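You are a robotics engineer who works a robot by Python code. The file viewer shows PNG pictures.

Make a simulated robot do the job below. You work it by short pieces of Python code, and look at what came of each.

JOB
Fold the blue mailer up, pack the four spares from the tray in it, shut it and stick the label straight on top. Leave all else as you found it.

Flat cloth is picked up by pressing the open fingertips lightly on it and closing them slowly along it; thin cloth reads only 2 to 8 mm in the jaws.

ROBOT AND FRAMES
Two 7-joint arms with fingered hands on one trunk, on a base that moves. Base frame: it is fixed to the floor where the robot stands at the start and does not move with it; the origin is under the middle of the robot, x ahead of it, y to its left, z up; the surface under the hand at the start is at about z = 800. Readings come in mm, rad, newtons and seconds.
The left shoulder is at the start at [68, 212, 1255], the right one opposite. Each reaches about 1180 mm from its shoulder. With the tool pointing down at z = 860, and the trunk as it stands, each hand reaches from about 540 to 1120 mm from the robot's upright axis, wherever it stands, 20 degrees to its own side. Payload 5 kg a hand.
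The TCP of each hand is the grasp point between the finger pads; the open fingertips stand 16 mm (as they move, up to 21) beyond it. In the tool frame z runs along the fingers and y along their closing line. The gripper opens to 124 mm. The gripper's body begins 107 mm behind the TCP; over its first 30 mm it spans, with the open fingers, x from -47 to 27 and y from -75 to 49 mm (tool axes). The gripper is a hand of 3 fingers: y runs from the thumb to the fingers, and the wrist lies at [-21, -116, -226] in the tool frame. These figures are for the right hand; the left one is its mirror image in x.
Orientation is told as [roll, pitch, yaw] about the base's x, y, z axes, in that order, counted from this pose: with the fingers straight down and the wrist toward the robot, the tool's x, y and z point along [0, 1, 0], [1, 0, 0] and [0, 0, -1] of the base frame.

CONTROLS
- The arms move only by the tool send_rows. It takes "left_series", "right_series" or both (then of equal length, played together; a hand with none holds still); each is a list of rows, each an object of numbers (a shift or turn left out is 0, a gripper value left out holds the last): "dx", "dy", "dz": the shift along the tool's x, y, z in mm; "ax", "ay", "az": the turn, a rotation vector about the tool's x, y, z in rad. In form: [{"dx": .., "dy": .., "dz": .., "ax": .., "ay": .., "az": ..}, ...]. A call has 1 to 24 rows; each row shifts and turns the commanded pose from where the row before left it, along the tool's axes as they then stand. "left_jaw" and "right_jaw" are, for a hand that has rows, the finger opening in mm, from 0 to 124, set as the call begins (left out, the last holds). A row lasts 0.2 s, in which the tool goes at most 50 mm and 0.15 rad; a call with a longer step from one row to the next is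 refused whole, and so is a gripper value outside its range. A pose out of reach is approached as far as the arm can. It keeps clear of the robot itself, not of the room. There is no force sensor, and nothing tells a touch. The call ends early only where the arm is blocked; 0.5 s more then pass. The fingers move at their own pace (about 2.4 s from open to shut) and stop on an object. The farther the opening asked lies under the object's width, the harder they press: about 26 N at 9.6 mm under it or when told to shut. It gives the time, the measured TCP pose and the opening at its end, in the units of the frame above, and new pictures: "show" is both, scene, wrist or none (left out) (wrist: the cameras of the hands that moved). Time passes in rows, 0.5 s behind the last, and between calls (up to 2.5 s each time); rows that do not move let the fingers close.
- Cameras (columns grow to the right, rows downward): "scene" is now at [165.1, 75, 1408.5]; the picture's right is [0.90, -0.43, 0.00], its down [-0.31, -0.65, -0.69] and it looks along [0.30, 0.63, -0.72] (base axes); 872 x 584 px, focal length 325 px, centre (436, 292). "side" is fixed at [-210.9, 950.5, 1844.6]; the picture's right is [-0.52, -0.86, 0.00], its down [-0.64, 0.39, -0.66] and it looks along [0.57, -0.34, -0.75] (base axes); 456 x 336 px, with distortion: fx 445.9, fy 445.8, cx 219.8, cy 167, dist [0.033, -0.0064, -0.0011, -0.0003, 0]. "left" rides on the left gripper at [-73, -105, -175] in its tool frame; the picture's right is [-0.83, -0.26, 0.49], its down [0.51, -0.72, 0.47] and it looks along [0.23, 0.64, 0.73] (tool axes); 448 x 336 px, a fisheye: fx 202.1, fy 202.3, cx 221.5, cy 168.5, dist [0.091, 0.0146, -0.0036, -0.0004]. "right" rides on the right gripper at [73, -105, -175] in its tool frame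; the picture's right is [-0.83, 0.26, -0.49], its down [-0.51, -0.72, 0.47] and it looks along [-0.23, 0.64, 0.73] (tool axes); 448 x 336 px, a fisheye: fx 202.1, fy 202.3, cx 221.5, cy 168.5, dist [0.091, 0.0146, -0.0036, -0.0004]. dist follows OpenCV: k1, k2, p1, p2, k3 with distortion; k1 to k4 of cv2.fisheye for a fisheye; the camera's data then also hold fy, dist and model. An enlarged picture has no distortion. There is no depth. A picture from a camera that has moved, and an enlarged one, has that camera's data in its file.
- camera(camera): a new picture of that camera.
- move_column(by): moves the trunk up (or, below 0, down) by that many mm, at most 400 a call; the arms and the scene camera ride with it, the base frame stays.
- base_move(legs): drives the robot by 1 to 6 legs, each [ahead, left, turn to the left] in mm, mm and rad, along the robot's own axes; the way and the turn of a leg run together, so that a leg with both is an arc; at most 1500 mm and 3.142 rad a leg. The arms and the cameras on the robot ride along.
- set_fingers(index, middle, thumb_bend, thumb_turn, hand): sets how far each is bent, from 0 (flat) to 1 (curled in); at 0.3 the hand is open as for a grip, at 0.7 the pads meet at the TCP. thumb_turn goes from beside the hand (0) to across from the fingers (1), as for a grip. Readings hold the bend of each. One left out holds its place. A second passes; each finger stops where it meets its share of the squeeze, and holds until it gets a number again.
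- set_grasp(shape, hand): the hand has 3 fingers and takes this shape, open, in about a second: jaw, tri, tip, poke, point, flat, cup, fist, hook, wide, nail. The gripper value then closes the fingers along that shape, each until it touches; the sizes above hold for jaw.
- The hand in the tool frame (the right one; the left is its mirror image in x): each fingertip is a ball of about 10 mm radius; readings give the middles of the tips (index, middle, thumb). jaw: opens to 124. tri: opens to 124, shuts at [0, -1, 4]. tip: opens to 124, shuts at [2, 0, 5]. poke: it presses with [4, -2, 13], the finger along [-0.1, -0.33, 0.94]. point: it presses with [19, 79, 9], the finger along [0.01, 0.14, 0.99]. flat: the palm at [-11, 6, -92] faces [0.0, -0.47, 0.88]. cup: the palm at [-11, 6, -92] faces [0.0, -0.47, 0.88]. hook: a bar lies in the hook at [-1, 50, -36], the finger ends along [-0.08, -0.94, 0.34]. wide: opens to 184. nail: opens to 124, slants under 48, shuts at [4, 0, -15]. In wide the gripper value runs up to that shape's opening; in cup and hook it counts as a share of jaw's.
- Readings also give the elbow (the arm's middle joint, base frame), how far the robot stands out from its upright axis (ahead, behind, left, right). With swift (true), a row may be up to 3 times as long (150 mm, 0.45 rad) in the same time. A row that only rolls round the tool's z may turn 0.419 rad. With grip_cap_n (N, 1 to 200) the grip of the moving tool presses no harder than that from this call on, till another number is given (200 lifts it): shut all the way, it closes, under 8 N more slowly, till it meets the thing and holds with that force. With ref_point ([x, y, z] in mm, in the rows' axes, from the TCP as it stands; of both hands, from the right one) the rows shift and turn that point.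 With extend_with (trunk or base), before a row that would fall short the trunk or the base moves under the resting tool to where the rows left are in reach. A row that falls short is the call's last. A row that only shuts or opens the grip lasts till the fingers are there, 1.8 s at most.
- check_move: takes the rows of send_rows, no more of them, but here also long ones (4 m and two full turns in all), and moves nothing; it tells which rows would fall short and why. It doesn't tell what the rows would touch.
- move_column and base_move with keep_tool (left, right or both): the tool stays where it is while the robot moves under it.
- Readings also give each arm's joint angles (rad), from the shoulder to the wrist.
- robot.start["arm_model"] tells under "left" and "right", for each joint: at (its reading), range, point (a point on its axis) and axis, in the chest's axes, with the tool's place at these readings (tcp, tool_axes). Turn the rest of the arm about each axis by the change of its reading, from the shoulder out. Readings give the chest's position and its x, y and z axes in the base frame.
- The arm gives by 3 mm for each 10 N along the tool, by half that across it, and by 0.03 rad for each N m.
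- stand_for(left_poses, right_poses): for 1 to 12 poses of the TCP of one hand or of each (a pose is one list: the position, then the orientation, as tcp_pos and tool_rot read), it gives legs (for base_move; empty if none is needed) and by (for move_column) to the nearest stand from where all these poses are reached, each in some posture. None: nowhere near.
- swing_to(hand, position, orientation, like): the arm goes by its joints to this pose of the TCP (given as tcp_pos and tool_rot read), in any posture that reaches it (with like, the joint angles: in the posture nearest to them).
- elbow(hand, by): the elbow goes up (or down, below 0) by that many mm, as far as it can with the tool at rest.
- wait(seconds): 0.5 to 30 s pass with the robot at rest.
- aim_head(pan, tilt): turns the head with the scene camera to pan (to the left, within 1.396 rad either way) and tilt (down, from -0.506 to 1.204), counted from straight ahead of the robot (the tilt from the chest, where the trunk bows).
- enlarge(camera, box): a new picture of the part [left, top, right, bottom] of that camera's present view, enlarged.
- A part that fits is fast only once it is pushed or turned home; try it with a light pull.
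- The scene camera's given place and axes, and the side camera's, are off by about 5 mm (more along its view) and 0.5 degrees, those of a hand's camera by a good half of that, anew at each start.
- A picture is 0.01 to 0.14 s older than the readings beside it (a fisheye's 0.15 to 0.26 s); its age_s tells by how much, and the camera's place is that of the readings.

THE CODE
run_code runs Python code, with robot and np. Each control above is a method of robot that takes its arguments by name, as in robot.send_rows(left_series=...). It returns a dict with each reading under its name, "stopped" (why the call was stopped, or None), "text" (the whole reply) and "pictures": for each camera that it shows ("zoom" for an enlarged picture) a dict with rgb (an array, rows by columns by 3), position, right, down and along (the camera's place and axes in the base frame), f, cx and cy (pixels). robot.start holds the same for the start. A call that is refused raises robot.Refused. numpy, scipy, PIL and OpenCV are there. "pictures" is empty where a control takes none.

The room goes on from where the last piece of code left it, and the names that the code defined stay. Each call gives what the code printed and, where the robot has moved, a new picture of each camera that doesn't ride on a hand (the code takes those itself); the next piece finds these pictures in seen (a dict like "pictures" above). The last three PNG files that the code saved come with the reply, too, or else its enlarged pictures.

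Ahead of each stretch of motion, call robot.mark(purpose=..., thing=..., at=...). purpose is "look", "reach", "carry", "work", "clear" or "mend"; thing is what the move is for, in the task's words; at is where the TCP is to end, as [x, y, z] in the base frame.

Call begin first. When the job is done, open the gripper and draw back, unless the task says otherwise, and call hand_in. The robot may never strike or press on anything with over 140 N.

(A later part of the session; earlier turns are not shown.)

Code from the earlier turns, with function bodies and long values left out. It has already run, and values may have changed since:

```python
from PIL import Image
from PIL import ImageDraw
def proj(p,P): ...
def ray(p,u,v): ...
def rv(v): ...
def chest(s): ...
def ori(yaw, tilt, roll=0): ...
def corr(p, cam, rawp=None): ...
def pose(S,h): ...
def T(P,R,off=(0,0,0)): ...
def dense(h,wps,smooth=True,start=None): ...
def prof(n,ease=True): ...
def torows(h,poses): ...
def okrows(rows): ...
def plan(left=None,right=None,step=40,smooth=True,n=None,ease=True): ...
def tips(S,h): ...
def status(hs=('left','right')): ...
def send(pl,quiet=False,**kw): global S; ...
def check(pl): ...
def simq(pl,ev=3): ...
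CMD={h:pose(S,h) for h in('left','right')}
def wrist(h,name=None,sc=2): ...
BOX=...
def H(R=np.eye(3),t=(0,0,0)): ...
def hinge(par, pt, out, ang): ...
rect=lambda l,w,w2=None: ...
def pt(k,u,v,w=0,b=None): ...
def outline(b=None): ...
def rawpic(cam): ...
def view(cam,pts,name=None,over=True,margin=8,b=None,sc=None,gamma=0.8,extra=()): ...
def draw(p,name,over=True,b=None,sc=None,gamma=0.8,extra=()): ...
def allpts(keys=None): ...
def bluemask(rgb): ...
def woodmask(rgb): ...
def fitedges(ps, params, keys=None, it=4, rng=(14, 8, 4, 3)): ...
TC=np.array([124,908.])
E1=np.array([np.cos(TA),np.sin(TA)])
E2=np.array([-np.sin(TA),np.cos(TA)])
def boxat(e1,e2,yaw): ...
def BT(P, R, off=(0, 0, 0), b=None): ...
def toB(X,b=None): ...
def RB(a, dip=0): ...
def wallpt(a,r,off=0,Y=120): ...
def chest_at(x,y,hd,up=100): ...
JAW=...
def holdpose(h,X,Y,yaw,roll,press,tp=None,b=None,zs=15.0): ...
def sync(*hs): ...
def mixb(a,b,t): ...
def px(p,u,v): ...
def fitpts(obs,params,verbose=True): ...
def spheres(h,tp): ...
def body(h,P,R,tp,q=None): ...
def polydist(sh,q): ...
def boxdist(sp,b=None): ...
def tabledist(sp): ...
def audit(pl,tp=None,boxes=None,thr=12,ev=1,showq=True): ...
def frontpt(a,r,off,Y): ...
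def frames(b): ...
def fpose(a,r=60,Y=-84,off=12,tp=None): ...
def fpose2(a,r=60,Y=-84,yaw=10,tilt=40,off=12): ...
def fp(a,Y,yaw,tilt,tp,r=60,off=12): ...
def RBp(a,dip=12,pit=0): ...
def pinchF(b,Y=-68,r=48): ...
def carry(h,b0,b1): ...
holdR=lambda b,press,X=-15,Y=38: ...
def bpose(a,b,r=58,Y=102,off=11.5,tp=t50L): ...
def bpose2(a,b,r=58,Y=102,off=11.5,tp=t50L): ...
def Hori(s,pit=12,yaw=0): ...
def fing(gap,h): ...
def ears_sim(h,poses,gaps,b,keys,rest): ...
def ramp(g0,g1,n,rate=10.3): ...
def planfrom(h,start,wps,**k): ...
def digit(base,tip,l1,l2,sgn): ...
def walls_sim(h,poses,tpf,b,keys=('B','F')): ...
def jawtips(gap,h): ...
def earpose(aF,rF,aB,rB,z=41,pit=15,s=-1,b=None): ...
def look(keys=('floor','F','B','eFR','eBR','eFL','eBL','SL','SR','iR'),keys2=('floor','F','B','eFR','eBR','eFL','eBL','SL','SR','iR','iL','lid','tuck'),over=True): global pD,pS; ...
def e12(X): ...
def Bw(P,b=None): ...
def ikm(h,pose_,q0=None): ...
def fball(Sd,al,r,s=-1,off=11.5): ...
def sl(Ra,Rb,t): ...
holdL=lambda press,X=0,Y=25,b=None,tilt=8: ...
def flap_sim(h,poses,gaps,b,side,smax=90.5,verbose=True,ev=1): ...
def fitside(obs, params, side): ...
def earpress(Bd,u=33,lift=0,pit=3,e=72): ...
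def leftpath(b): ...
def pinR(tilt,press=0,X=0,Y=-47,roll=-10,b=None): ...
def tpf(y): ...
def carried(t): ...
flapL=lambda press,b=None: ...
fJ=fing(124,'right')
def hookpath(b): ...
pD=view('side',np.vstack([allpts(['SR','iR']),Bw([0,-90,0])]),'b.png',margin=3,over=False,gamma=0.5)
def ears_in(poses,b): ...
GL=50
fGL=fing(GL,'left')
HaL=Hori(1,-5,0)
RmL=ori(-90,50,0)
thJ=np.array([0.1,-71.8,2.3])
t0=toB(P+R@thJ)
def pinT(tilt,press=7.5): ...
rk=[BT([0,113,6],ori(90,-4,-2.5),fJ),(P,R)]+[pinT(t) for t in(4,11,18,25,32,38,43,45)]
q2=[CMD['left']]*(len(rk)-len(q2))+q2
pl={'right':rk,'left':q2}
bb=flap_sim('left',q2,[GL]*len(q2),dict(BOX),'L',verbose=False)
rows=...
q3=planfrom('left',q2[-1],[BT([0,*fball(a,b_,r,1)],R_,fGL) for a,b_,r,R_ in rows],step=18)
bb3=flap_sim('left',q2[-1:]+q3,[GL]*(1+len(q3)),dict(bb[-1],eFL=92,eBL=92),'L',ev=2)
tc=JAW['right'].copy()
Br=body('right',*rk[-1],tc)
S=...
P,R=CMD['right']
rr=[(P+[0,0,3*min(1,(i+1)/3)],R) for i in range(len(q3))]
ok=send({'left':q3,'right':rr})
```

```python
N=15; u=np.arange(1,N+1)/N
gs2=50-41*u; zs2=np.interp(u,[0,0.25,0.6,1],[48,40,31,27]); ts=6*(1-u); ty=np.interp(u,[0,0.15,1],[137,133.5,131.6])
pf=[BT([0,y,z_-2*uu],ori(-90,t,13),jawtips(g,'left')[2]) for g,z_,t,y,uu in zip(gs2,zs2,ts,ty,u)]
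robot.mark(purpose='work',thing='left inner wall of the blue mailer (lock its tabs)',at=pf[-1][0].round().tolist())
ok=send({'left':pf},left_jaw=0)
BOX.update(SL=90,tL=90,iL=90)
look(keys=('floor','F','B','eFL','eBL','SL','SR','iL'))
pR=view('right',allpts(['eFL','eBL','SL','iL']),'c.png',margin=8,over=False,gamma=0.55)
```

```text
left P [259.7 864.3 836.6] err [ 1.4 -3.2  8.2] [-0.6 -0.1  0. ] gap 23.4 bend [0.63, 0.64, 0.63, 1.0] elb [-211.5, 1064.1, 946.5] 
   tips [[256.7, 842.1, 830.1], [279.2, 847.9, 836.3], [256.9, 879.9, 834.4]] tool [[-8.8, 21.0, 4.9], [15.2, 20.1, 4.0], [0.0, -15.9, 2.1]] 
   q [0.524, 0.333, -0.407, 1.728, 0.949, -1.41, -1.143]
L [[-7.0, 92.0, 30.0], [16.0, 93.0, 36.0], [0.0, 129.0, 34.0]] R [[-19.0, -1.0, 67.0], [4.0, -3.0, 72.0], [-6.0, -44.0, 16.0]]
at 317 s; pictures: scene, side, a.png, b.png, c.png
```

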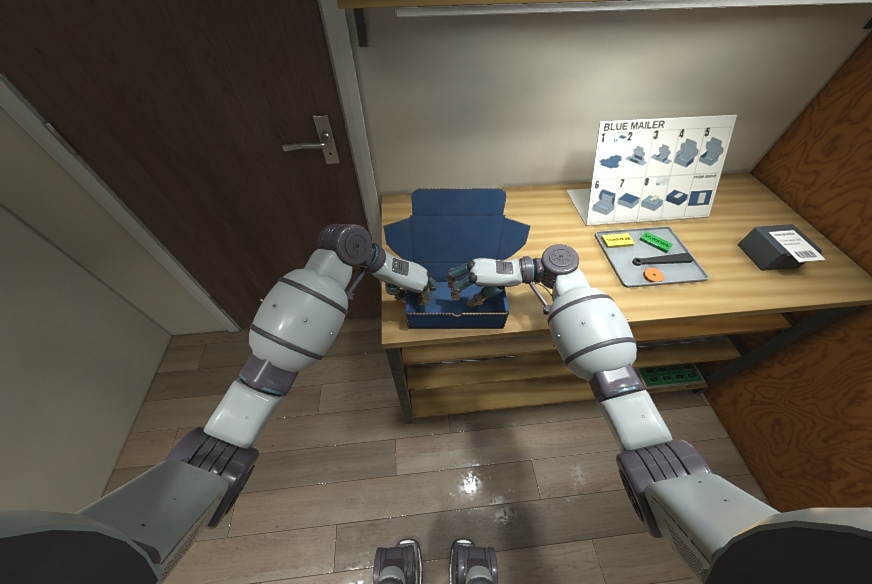

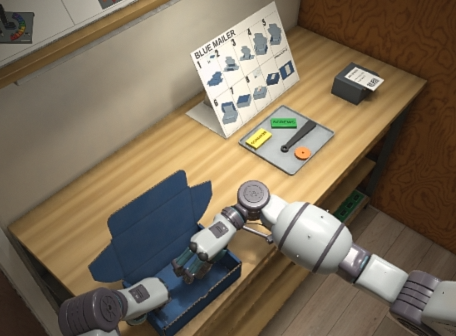

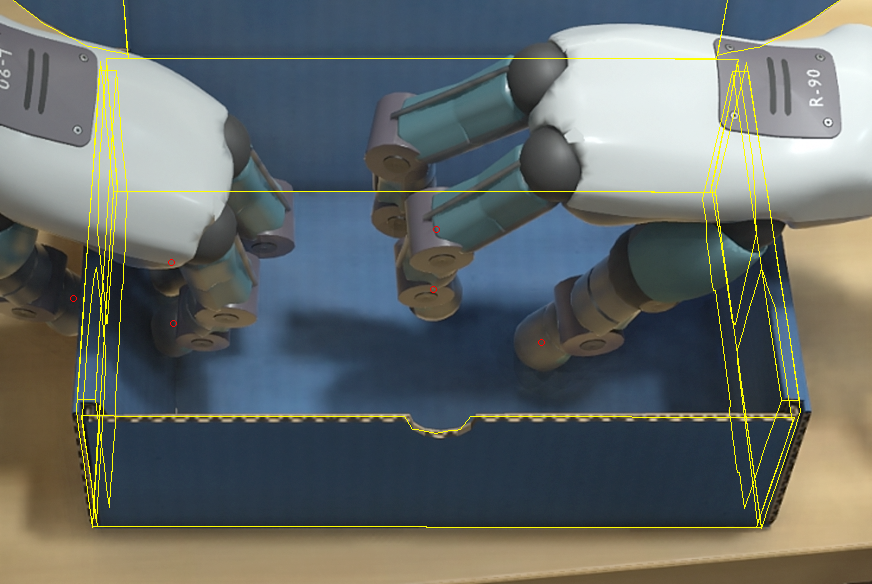

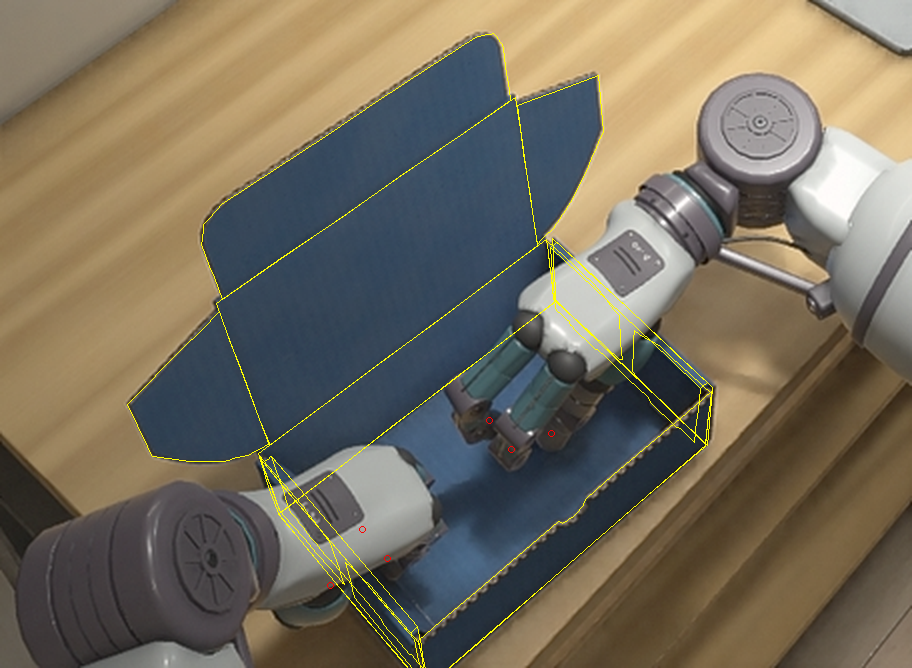

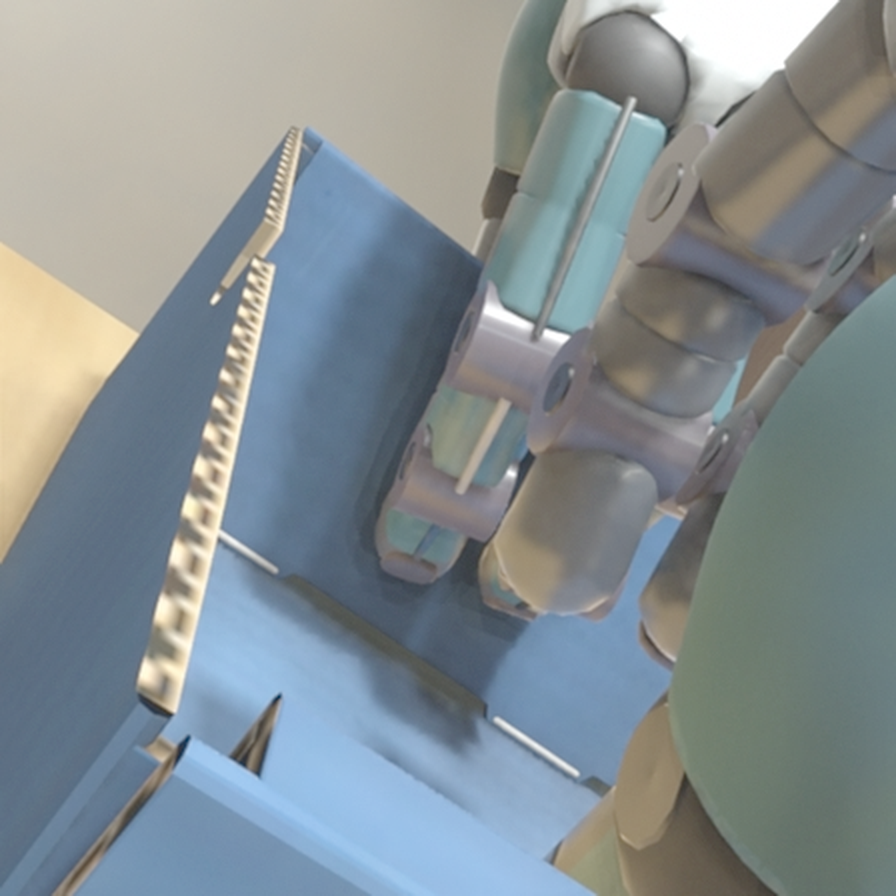

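```python
P,R=CMD['left']; d=Bw([0,-1.5,0])-Bw([0,0,0])
ok=send({'left':[(P+[0,0,5]+d*0.5,R),(P+[0,0,9]+d,R)]+[(P+[0,0,10.5]+d,R)]*6})
print(toB(tips(S,'left')).round(1))
pR=view('right',allpts(['eFL','eBL','SL','iL']),'c.png',margin=8,over=False,gamma=0.55)
pS=view('scene',allpts(('floor','F','B','SL','SR')),'a.png')
```

```text
left P [259.5 867.5 837.2] err [ 0.9  1.5 -1.7] [ 0.   0.4 -0. ] gap 10.8 bend [0.7, 0.69, 0.68, 1.0] elb [-211.6, 1070.8, 946.2] 
   tips [[255.5, 854.3, 832.2], [279.4, 857.9, 837.3], [256.6, 879.5, 834.8]] tool [[-7.5, 12.1, 3.4], [17.1, 13.5, 3.7], [-0.9, -12.3, 2.3]] 
   q [0.531, 0.339, -0.41, 1.731, 0.944, -1.424, -1.133]
[[ -6.1 104.3  31.7]
 [ 18.  102.9  36.8]
 [  0.1 128.7  34.3]]
at 319 s; pictures: scene, side, c.png, a.png
```

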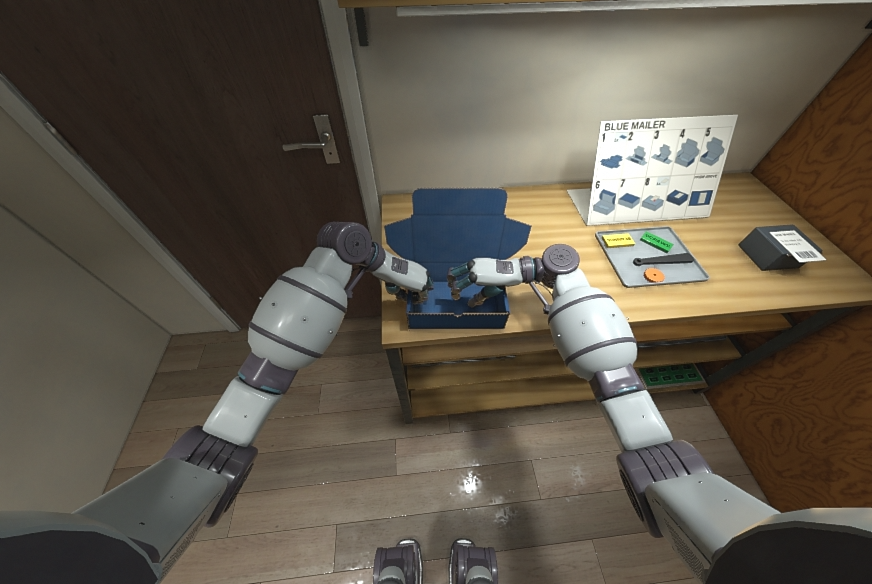

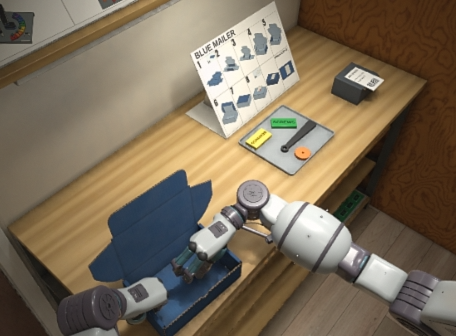

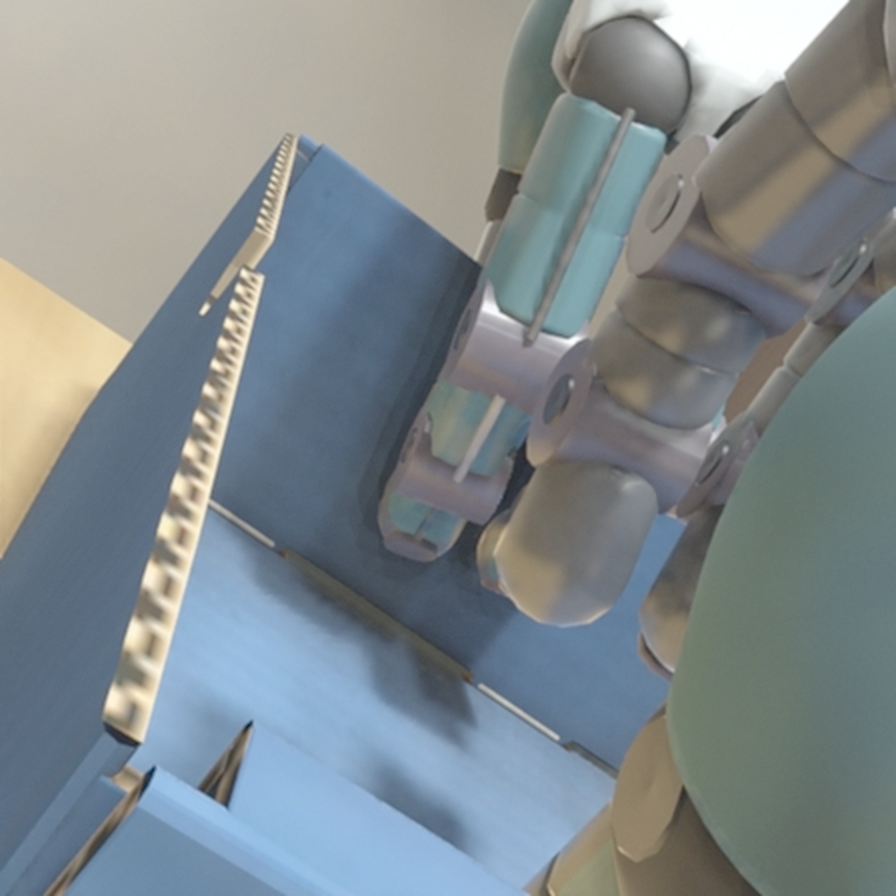

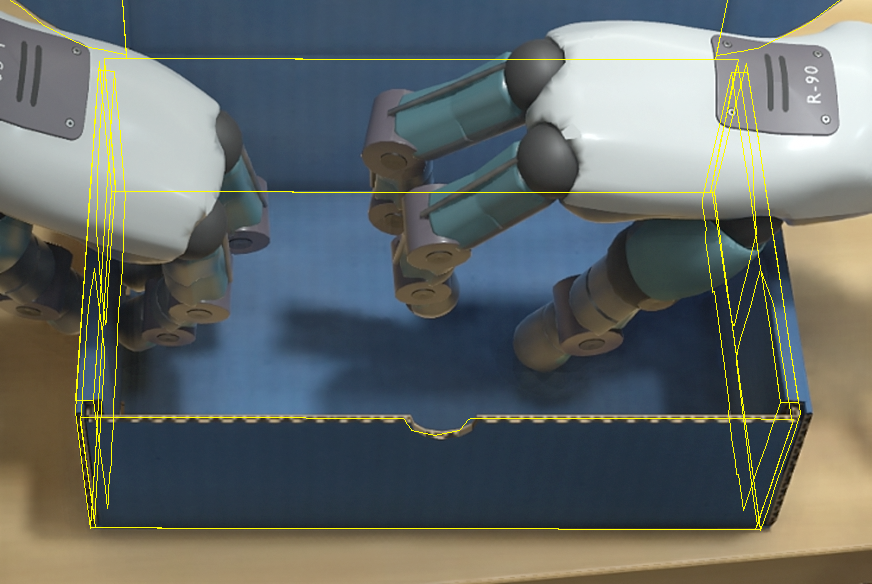

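```python
P,R=CMD['left']
robot.mark(purpose='work',thing='left inner wall of the blue mailer (press its tabs home)',at=(P+[0,0,-7]).round().tolist())
ok=send({'left':[(P+[0,0,-3.5],R),(P+[0,0,-7],R)]})
pR=view('right',np.vstack([Bw([77,120,0]),Bw([-77,120,0]),Bw([77,100,0]),Bw([-77,120,30])]),'c.png',margin=4,over=False,gamma=0.55)
TR=np.array([[650,370,800],[728,128,800],[512,63,800],[435,305,800],[650,370,850],[728,128,850]],float)
tS=view('scene',TR,'a.png',over=False,margin=4); tD=view('side',TR,'b.png',over=False,margin=4)
```

```text
left P [258.1 868.3 836.4] err [-0.5  2.3  4.5] [-0.   0.2 -0. ] gap 10.8 bend [0.7, 0.69, 0.68, 1.0] elb [-210.6, 1068.2, 949.8] 
   tips [[254.2, 855.1, 831.4], [278.0, 858.7, 836.6], [255.7, 880.3, 834.7]] tool [[-7.5, 12.1, 3.4], [17.1, 13.5, 3.7], [-0.3, -12.2, 1.7]] 
   q [0.527, 0.339, -0.41, 1.73, 0.944, -1.419, -1.136]
at 320 s; pictures: scene, side, c.png, a.png, b.png
```

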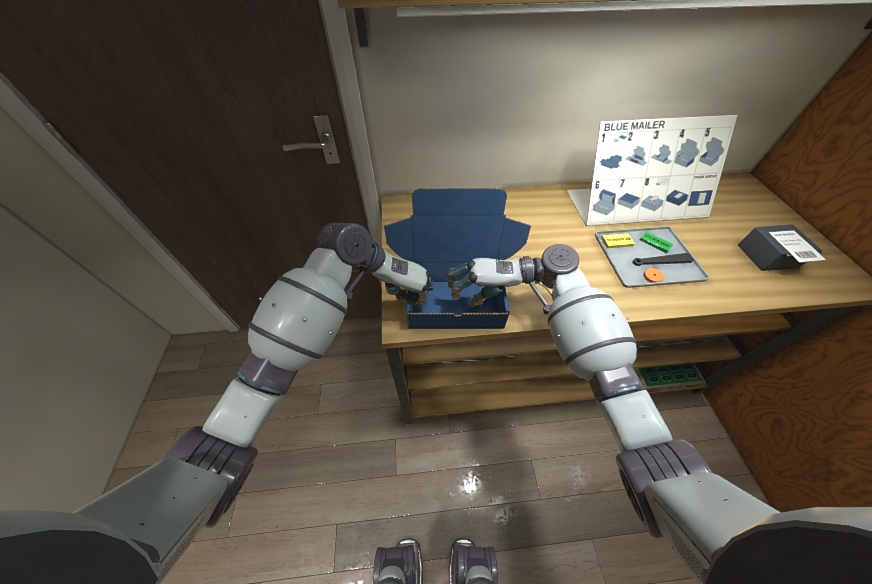

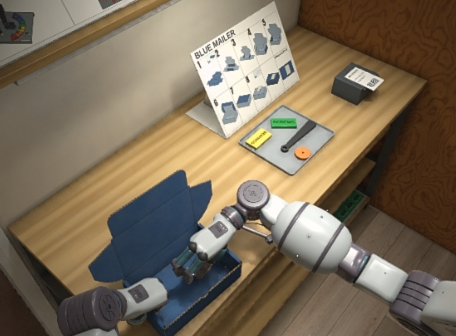

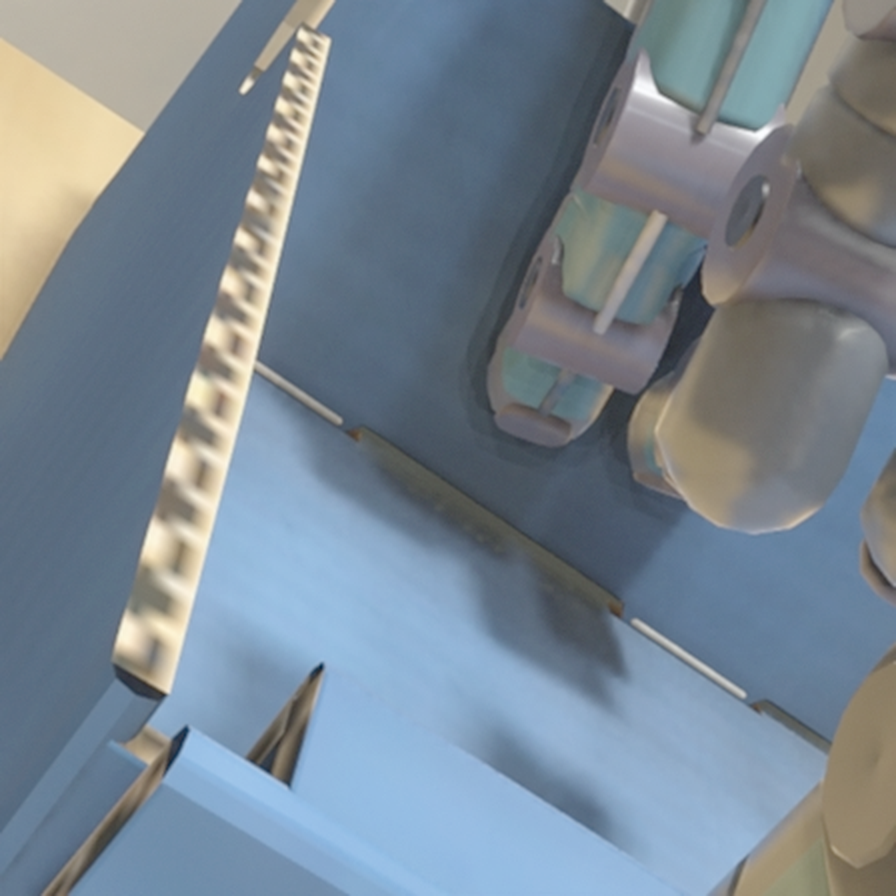

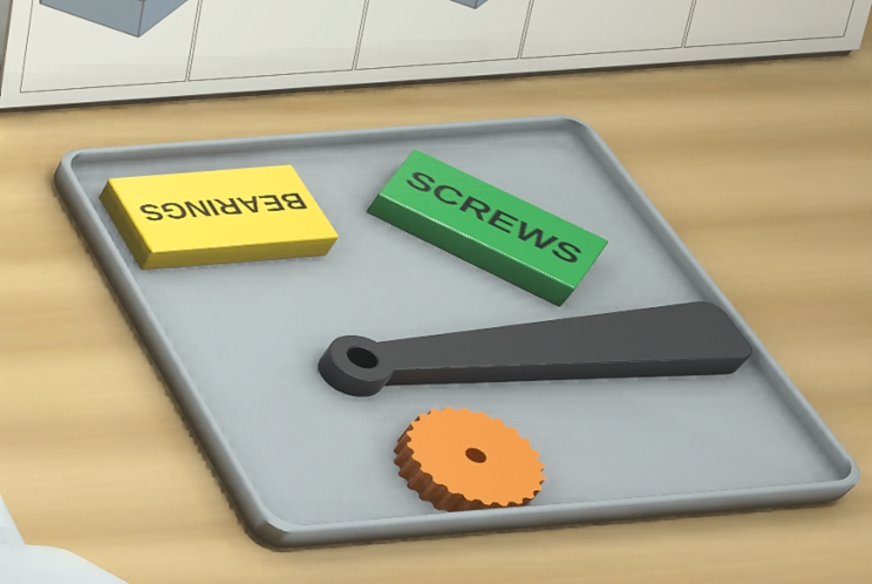

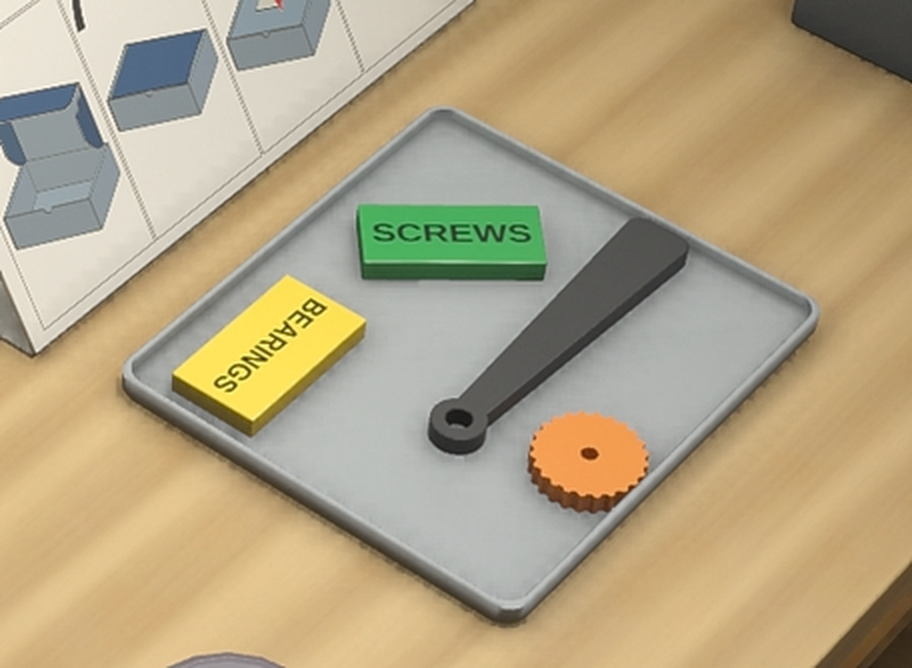

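```python
def tri2(obs):
    A=np.zeros((3,3)); b_=np.zeros(3); rs=[]
    for p,uv in obs:
        o,d=ray(p,*px(p,*uv)); d=d/np.linalg.norm(d); M=np.eye(3)-np.outer(d,d); A+=M; b_+=M@o; rs.append((o,M))
    X=np.linalg.solve(A,b_); return X,max(np.linalg.norm(M@(X-o)) for o,M in rs)
def bpz(p,uv,z_):
    o,d=ray(p,*px(p,*uv)); return o+d*(z_-o[2])/d[2]
pairs={'yBL':((112,178),(173,371)),'yBR':((291,165),(288,275)),'yFR':((338,237),(366,322)),'yFL':((155,253),(252,420)),'yFLb':((143,269),(251,436)),
'gBL':((415,151),(357,206)),'gBR':((607,241),(541,206)),'gFR':((574,288),(546,263)),'gFL':((380,193),(361,264)),'gFLb':((366,211),(362,279)),'gFRb':((560,306),(545,279)),
'gear':((476,455),(590,453)),'ring':((362,356),(459,417)),'lB':((712,302),(636,217)),'lF':((751,350),(689,245)),'tFL':((272,530),(512,605)),'tBL':((68,155),(128,368)),'tBR':((580,120),(440,110)),'tFR':((853,475),(814,305))}
PT={}
for k,(a,b_) in pairs.items():
    X,e=tri2([(tS,a),(tD,b_)]); PT[k]=X; print(k,X.round(1),'miss %.1f'%e,e12(X).round())
```

```text
yBL [627.3 345.1 816.4] miss 0.5 [[ 307. -690.]]
yBR [650.9 266.7 818.1] miss 0.1 [[ 306. -772.]]
yFR [607.  253.7 818.5] miss 0.5 [[ 260. -771.]]
yFL [586.5 329.5 812.9] miss 0.6 [[ 264. -692.]]
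yFLb [584.2 331.3 805.2] miss 0.3 [[ 262. -690.]]
gBL [677.1 208.6 813.8] miss 0.5 [[ 313. -835.]]
gBR [625.4 141.5 822. ] miss 0.6 [[ 243. -883.]]
gFR [596.5 159.4 818.1] miss 0.2 [[ 221. -857.]]
gFL [642.2 230.6 815.8] miss 1.2 [[ 286. -803.]]
gFLb [640.1 231.5 807.3] miss 0.1 [[ 285. -802.]]
gFRb [595.7 159.2 808. ] miss 0.2 [[ 220. -857.]]
gear [489.7 217.1 818. ] miss 0.1 [[ 137. -770.]]
ring [537.  253.3 817.8] miss 0.0 [[ 193. -750.]]
lB [599.9 103.8 818.1] miss 0.2 [[ 207. -911.]]
lF [568.3  98.9 823.1] miss 0.1 [[ 176. -906.]]
tFL [440.9 296.3 809.9] miss 1.2 [[ 115. -679.]]
tBL [637.8 362.9 817.6] miss 0.2 [[ 323. -676.]]
tBR [713.  133.1 814.5] miss 1.3 [[ 324. -918.]]
tFR [513.7  68.5 814.6] miss 0.1 [[ 114. -918.]]
at 320 s; pictures: none, as the robot has not moved
```

```python
def Ew(e1,e2,z_): return np.r_[TC+e1*E1+e2*E2,z_]
TY=np.degrees(np.arctan2(E1[1],E1[0])); print(TY,S['robot x, y, heading'] if 'robot x, y, heading' in S else [k for k in S if 'robot' in k])
bF=dict(BOX,SL=90,tL=90,iL=90,SR=90,tR=90,iR=90,eFL=90,eBL=90,eFR=90,eBR=90,B=86,F=88)
for nm,g,X,Y,yaw,roll,z_ in[('yel len',89,28,0,90,-6,14),('yel wid',53,15,33,90,-4,14),('yel wid-',53,15,33,-90,4,14),('grn -90',46,5,-33,-90,4,14),('grn -50',46,0,-35,-50,0,14),('grn 0',46,0,-35,0,0,14),('lever',34,-3,0,0,0,27),('lever',34,0,0,0,0,14),('gear',62,38,30,90,-8,27),('gear-',62,38,30,-90,8,27)]:
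    p=BT([X,Y,z_],ori(yaw,0,roll),[0,0,4]); sp=body('right',*p,jawtips(g,'right')); print(nm,[(k,round(d,1),l) for k,(d,l) in boxdist(sp,bF).items() if d<15 and k in('F','B','iL','iR','lid','tuck','dL','dR')])
for g in(10,30,46,62,89,124):
    sp=spheres('right',jawtips(g,'right')); m=sp[:,2]>-66; print(g,(sp[m,1]+sp[m,3]).max().round(),(sp[m,1]-sp[m,3]).min().round())
```

```text
17.8 [-335.7, 676.6, 0.212]
yel len []
yel wid []
yel wid- [('iL', np.float64(10.1), 'thumb'), ('lid', np.float64(8.1), 'cam'), ('dL', np.float64(-7.1), 'cam')]
grn -90 [('lid', np.float64(2.8), 'cam')]
grn -50 []
grn 0 [('F', np.float64(10.2), 'thumb')]
lever [('F', np.float64(14.1), 'thumb')]
lever [('F', np.float64(14.2), 'thumb')]
gear [('B', np.float64(13.6), 'middle')]
gear- [('iL', np.float64(14.3), 'thumb'), ('lid', np.float64(1.6), 'cam'), ('tuck', np.float64(7.5), 'cam'), ('dL', np.float64(-14.6), 'cam')]
10 49.0 -57.0
30 56.0 -64.0
46 62.0 -68.0
62 67.0 -71.0
89 73.0 -74.0
124 82.0 -84.0
at 320 s; pictures: none, as the robot has not moved
```

```python
def hzoom(h,cam,name):
    P,R=pose(S,h); pts=P+np.array([[x,y,z_] for x in(-30,30) for y in(-80,80) for z_ in(-130,15)])@R.T
    p=view(cam,pts,None,over=False,margin=2); 
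    sp=body(h,P,R,S[h+'_fingertips']); im=Image.fromarray((255*(np.asarray(p['rgb'])/255.)**0.6).astype(np.uint8)); D=ImageDraw.Draw(im)
    for s in sp[:41]:
        u,v=proj(p,s[:3]); r=s[3]*p['f']/((s[:3]-p['position'])@p['along']); D.ellipse([u-r,v-r,u+r,v+r],outline=(255,255,0))
    im.save(name); return p
hL=hzoom('left','scene','a.png'); hR=hzoom('right','scene','b.png')
```

```text
at 320 s; pictures: a.png, b.png
```

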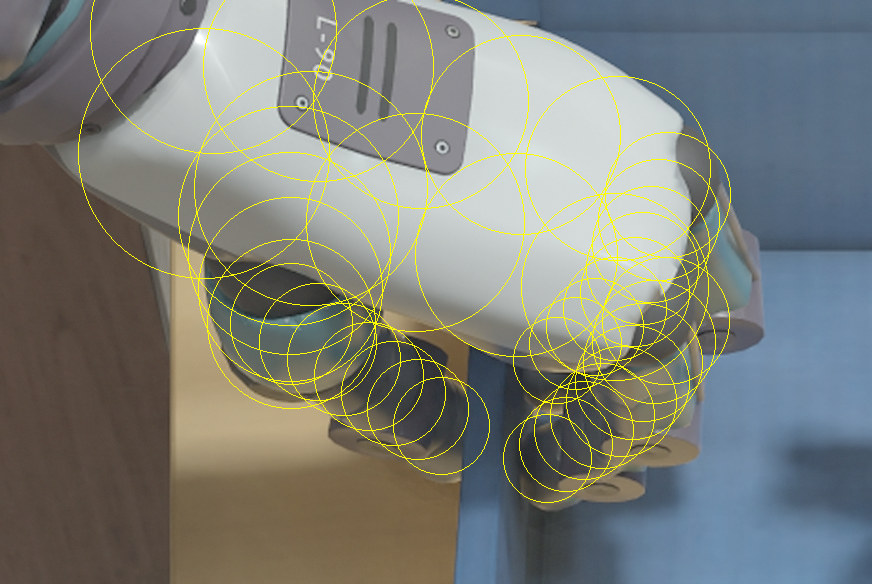

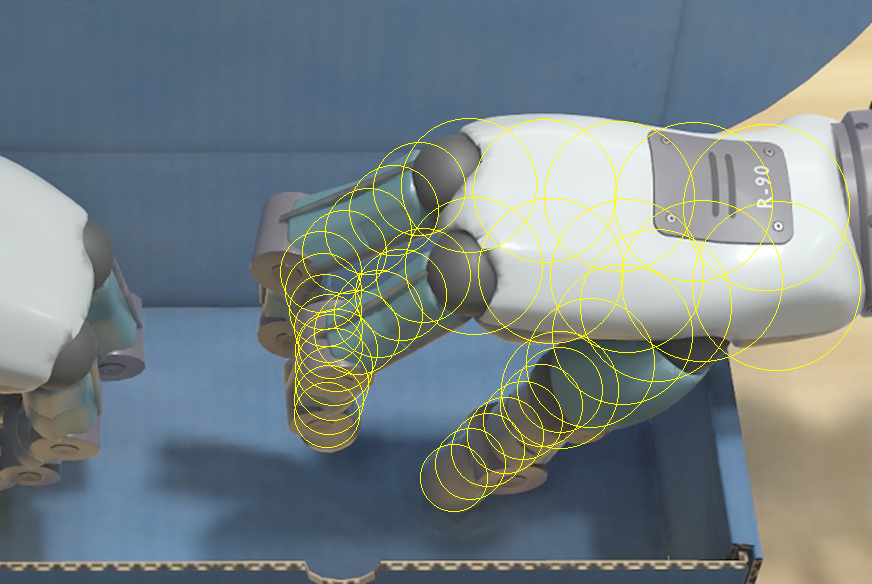

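```python
_sph=spheres
def spheres(h,tp):
    sp=_sph(h,tp); tp=np.array(tp,float); w=np.array([0,.25,.5,.75,1,1,.75,.5,.25,0]); sp[10:20,1]+=w*np.interp(tp[1,1],[10,45,72,100],[11,10,6,2]); return sp
x0,y0,h0=S['robot x, y, heading']; Rz=lambda a:np.array([[np.cos(a),-np.sin(a)],[np.sin(a),np.cos(a)]])
relB=Rz(-h0)@(np.array([BOX['x'],BOX['y']])-[x0,y0]); h1=h0+np.radians(TY-BOX['yaw']); tgt=Ew(112,-490,0)[:2]-Rz(h1)@relB
dth=h1-h0; dd=Rz(-h0-dth/2)@(tgt-[x0,y0])/np.sinc(dth/2/np.pi); leg=[float(dd[0]),float(dd[1]),float(dth)]; print(relB,tgt,e12(tgt),leg)
def back(pose_):
    # pose that will ride into pose_ when the base has driven the leg
    P,R=pose_; q=Rz(h0)@Rz(-h1)@(P[:2]-tgt)+[x0,y0]; return (np.r_[q,P[2]],rv([0,0,-dth])@R)
gc=(PT['gBL']+PT['gBR']+PT['gFR']+PT['gFL'])/4; ga=(PT['gBL']-PT['gBR']+PT['gFL']-PT['gFR'])/2; gyaw=np.degrees(np.arctan2(ga[1],ga[0]))-90; print(gc,gyaw,np.linalg.norm(ga[:2]))
park=back((np.r_[gc[:2]-25*E1+15*E2,935],ori(gyaw,0,0))); print(park[0],toB(park[0]))
P,R=CMD['right']
Wx=[(P+[0,0,45],R),BT([-8,-35,165],ori(82,32,-6)),BT([-25,-170,175],ori(30,12,-3)),park]
px_=plan(right=Wx,step=40); print(len(px_['right']))
tc=np.array(S['right_fingertips']); tj=jawtips(58,'right')
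audit(px_,tp={'right':lambda i:tc+(tj-tc)*min(1,(i+1)/7)},boxes=[bF]*len(px_['right']),thr=14); check(px_)
```

```text
[620.99 -54.99] [-226.95  335.17] [[-509.26 -438.12]] [15.955029453577271, -358.1321939923375, 0.10367255756846319]
[635.29 185.01 817.44] -35.175877120371396 84.6094018260937
[478.82 447.56 935.  ] [ 128.8  -339.68  134.5 ]
22
0 hands 34 middle/middle; l floor 14 index; l eFL -2 thumb; l eBL -1 thumb; l SL -5 thumb; l tL 14 thumb; l iL -0 index
1 hands 38 middle/middle; l floor 14 index; l eFL -2 thumb; l eBL -1 thumb; l SL -5 thumb; l tL 14 thumb; l iL -0 index
2 l floor 14 index; l eFL -2 thumb; l eBL -1 thumb; l SL -5 thumb; l tL 14 thumb; l iL -0 index
3 l floor 14 index; l eFL -2 thumb; l eBL -1 thumb; l SL -5 thumb; l tL 14 thumb; l iL -0 index
4 l floor 14 index; l eFL -2 thumb; l eBL -1 thumb; l SL -5 thumb; l tL 14 thumb; l iL -0 index
5 l floor 14 index; l eFL -2 thumb; l eBL -1 thumb; l SL -5 thumb; l tL 14 thumb; l iL -0 index
6 l floor 14 index; l eFL -2 thumb; l eBL -1 thumb; l SL -5 thumb; l tL 14 thumb; l iL -0 index
7 l floor 14 index; l eFL -2 thumb; l eBL -1 thumb; l SL -5 thumb; l tL 14 thumb; l iL -0 index
8 l floor 14 index; l eFL -2 thumb; l eBL -1 thumb; l SL -5 thumb; l tL 14 thumb; l iL -0 index
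9 l floor 14 index; l eFL -2 thumb; l eBL -1 thumb; l SL -5 thumb; l tL 14 thumb; l iL -0 index
10 l floor 14 index; l eFL -2 thumb; l eBL -1 thumb; l SL -5 thumb; l tL 14 thumb; l iL -0 index
11 l floor 14 index; l eFL -2 thumb; l eBL -1 thumb; l SL -5 thumb; l tL 14 thumb; l iL -0 index
12 l floor 14 index; l eFL -2 thumb; l eBL -1 thumb; l SL -5 thumb; l tL 14 thumb; l iL -0 index
13 l floor 14 index; l eFL -2 thumb; l eBL -1 thumb; l SL -5 thumb; l tL 14 thumb; l iL -0 index
14 l floor 14 index; l eFL -2 thumb; l eBL -1 thumb; l SL -5 thumb; l tL 14 thumb; l iL -0 index
15 l floor 14 index; l eFL -2 thumb; l eBL -1 thumb; l SL -5 thumb; l tL 14 thumb; l iL -0 index
16 l floor 14 index; l eFL -2 thumb; l eBL -1 thumb; l SL -5 thumb; l tL 14 thumb; l iL -0 index
17 l floor 14 index; l eFL -2 thumb; l eBL -1 thumb; l SL -5 thumb; l tL 14 thumb; l iL -0 index
18 l floor 14 index; l eFL -2 thumb; l eBL -1 thumb; l SL -5 thumb; l tL 14 thumb; l iL -0 index
19 l floor 14 index; l eFL -2 thumb; l eBL -1 thumb; l SL -5 thumb; l tL 14 thumb; l iL -0 index
20 l floor 14 index; l eFL -2 thumb; l eBL -1 thumb; l SL -5 thumb; l tL 14 thumb; l iL -0 index
21 l floor 14 index; l eFL -2 thumb; l eBL -1 thumb; l SL -5 thumb; l tL 14 thumb; l iL -0 index
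right q end [ 0.66  0.27 -0.06  1.62 -0.23 -1.68  0.84] min margin 0.32 j 6 elb [-10. 402. 974.]
22 rows: every row is in reach
right fingertips at the last pose, as now bent (base frame): [[477.0, 456.0, 944.0], [462.0, 438.0, 947.0], [421.0, 496.0, 936.0]]
at 320 s; pictures: scene, side
```

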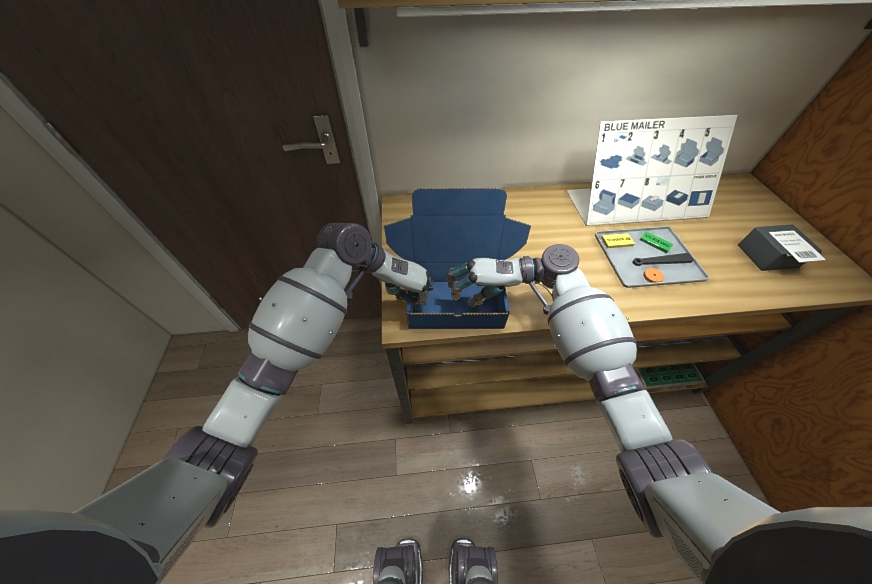

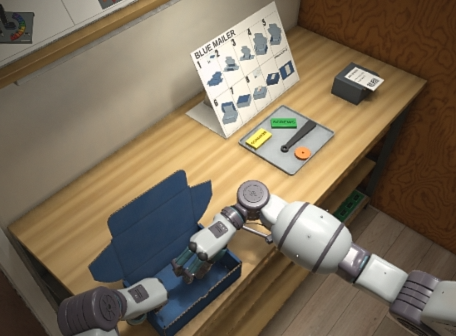

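```python
P,R=CMD['left']; n=len(px_['right']); px_['left']=[(P+[0,0,min(5.5,2*(i+1))],R) for i in range(n)]
robot.mark(purpose='clear',thing='blue mailer',at=park[0].round().tolist())
ok=send(px_,right_jaw=58)
b0=dict(BOX); L0=pose(S,'left')
robot.mark(purpose='carry',thing='blue mailer (next to the tray)',at=np.r_[tgt+Rz(h1)@Rz(-h0)@(L0[0][:2]-[x0,y0]),L0[0][2]].round().tolist())
cm=dict(CMD)
if ok:
    S=robot.base_move(legs=[leg]); print(S['stopped'],S['robot x, y, heading'],tgt,h1)
    x1,y1,hh=S['robot x, y, heading']
    for h in CMD: CMD[h]=(np.r_[[x1,y1]+Rz(hh-h0)@(cm[h][0][:2]-[x0,y0]),cm[h][0][2]],rv([0,0,hh-h0])@cm[h][1])
    status(); c=np.array([x1,y1])+Rz(hh)@relB; BOX.update(x=c[0],y=c[1],yaw=b0['yaw']+np.degrees(hh-h0))
look(keys=('floor','F','B','SL','SR'),keys2=('floor','F','B','lid','tuck','dL','dR'))
```

```text
right P [474.7 446.1 938.1] err [-4.1 -1.5  3.1] [ 0.2 -0.4 -0.2] gap 58.0 bend [0.51, 0.51, 0.51, 1.0] elb [-16.8, 414.7, 968.0] 
   tips [[508.5, 426.5, 932.7], [493.1, 408.4, 932.7], [444.6, 472.1, 934.1]] tool [[7.5, 38.3, 5.6], [-16.2, 38.7, 5.4], [-0.4, -39.8, 3.9]] 
   q [0.649, 0.232, -0.019, 1.648, -0.271, -1.681, 0.799]
left P [257.4 867.3 837.9] err [-1.2  1.3  0.5] [-0.1  0.4  0. ] gap 8.8 bend [0.69, 0.69, 0.68, 1.0] elb [-210.4, 1072.2, 950.6] 
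   tips [[252.7, 852.5, 831.7], [275.3, 858.7, 836.4], [255.4, 879.0, 835.8]] tool [[-8.8, 13.5, 4.4], [15.0, 12.1, 4.9], [0.0, -11.9, 2.1]] 
   q [0.525, 0.34, -0.41, 1.737, 0.946, -1.422, -1.127]
None [-225.2, 334.2, 0.316] [-226.95  335.17] 0.3156725575684632
left P [341.3 585.1 837.7] err [-5.   0.8  0.3] [-0.2  0.5  0. ] gap 7.9 bend [0.69, 0.69, 0.68, 1.0] elb [-144.5, 736.2, 949.7] 
   tips [[338.2, 569.9, 831.5], [360.0, 578.4, 836.2], [338.1, 596.6, 835.6]] tool [[-8.8, 13.5, 4.4], [15.0, 12.1, 4.9], [0.0, -11.9, 2.1]] 
   q [0.525, 0.34, -0.41, 1.737, 0.948, -1.422, -1.127]
right P [602.1 189.4 937.5] err [-6.6 -1.6  2.5] [ 0.2 -0.5 -0.1] gap 58.0 bend [0.51, 0.51, 0.51, 1.0] elb [112.5, 108.0, 961.7] 
   tips [[638.6, 173.3, 932.6], [624.4, 153.8, 932.2], [569.4, 212.1, 933.4]] tool [[7.9, 39.1, 5.2], [-16.2, 38.7, 5.4], [-0.4, -39.8, 3.9]] 
   q [0.649, 0.232, -0.019, 1.648, -0.271, -1.681, 0.799]
L [[-13.0, 104.0, 31.0], [11.0, 105.0, 36.0], [-5.0, 129.0, 35.0]] R [[152.0, -366.0, 132.0], [132.0, -380.0, 132.0], [98.0, -308.0, 133.0]]
at 330 s; pictures: scene, side, a.png, b.png
```

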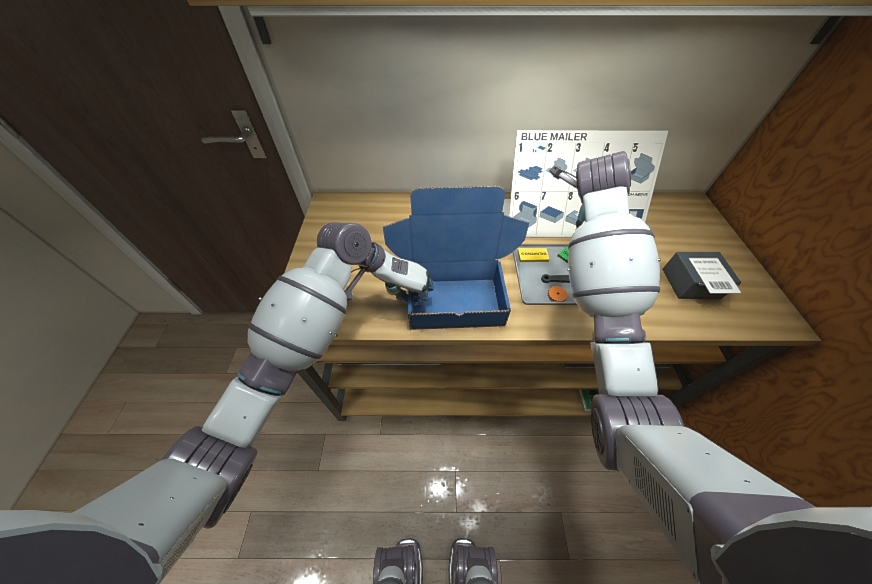

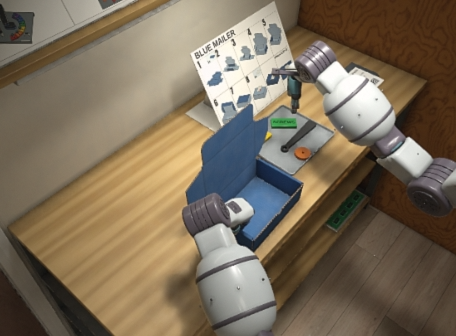

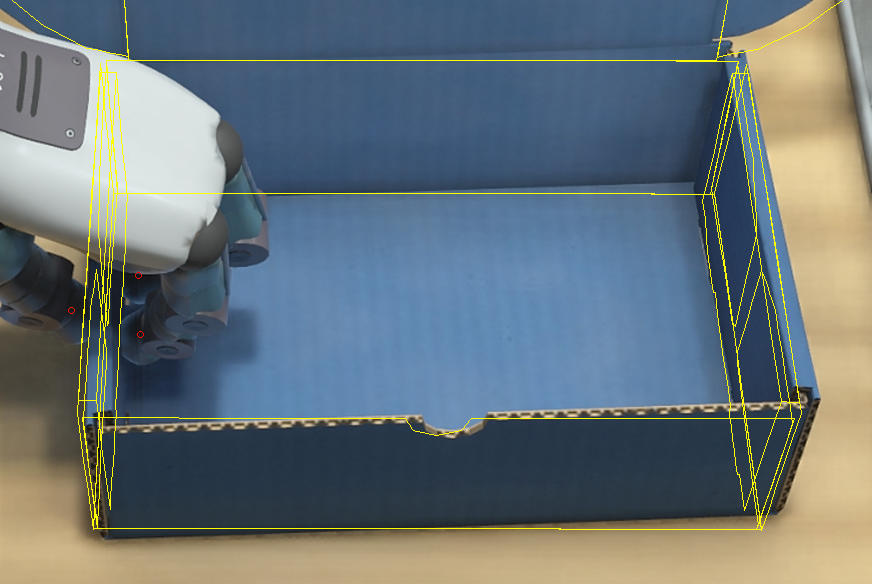

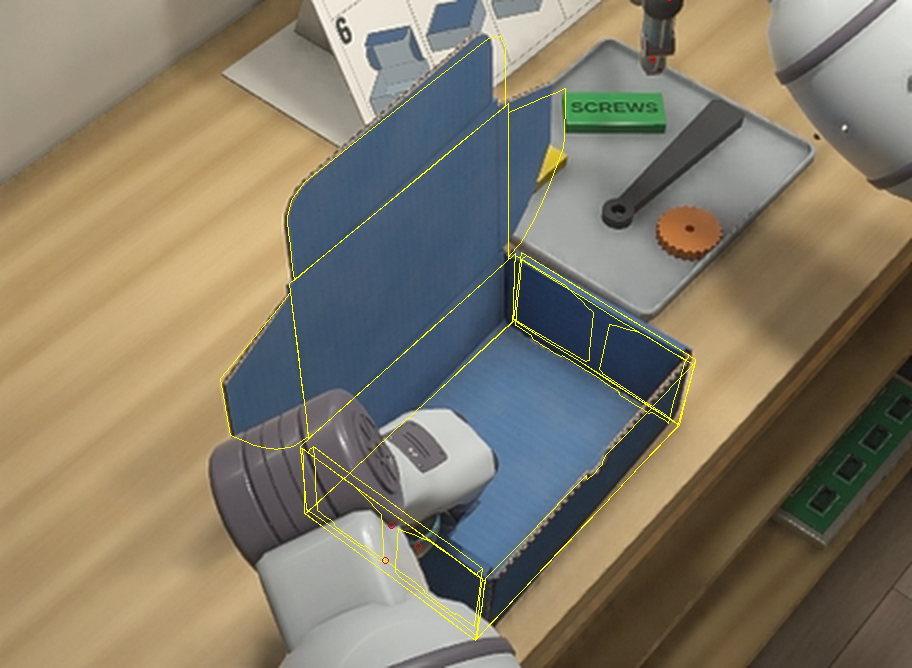

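```python
sync()
fitpts([(pS,(96,431),'F',(76,-118.3)),(pS,(454,434),'F',(65,0)),(pS,(808,405),'F',(76,118.3)),(pS,(781,513),'floor',(-77,-120)),(pS,(103,537),'floor',(-77,120)),(pS,(817,398),'SR',(76.7,-77.5)),(pS,(733,45),'B',(74.5,-118.3)),(pD,(288,283),'lid',(150,110)),(pD,(497,101),'lid',(150,-110)),(pD,(691,353),'SR',(76.7,-77.5)),(pD,(488,581),'F',(76,-118.3))],['x','y','yaw','F','B','SR'])
print(e12([BOX['x'],BOX['y']]))
P,R=CMD['left']
robot.mark(purpose='clear',thing='left side wall of the blue mailer',at=(P+[0,0,6]).round().tolist())
ok=send({'left':[(P,R),(P,R),(P+[0,0,2],R),(P+[0,0,6],R)]},left_jaw=44)
look(keys=('floor','F','B','SL','SR'),keys2=('floor','F','B','lid','tuck','dL','dR'))
pR=view('right',np.array([PT[k] for k in('gBL','gBR','gFR','gFL','lB','ring','yFR')]),'c.png',margin=12,over=False,extra=[PT[k] for k in PT])
```

```text
{'x': 384.11, 'y': 473.57, 'yaw': 19.88, 'F': 87.97, 'B': 85.88, 'SR': 89.39} res [1.7 1.3 0.5 3.3 1.1 1.2 0.9 1.3 1.2 1.6 4.8]
[[ 114.86 -493.15]]
left P [342.3 585.2 844.4] err [1.  0.1 0.7] [ 0.  -0.1  0. ] gap 46.1 bend [0.56, 0.56, 0.54, 1.0] elb [-145.8, 740.8, 948.4] 
   tips [[345.3, 553.3, 838.2], [367.3, 559.8, 842.5], [333.4, 616.7, 841.3]] tool [[-8.1, 31.3, 4.6], [15.2, 31.8, 5.4], [0.5, -32.7, 3.3]] 
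   q [0.531, 0.342, -0.41, 1.747, 0.948, -1.429, -1.119]
L [[-9.0, 88.0, 38.0], [14.0, 87.0, 42.0], [1.0, 152.0, 41.0]] R [[137.0, -368.0, 132.0], [117.0, -382.0, 132.0], [85.0, -309.0, 133.0]]
at 332 s; pictures: scene, side, a.png, b.png, c.png
```

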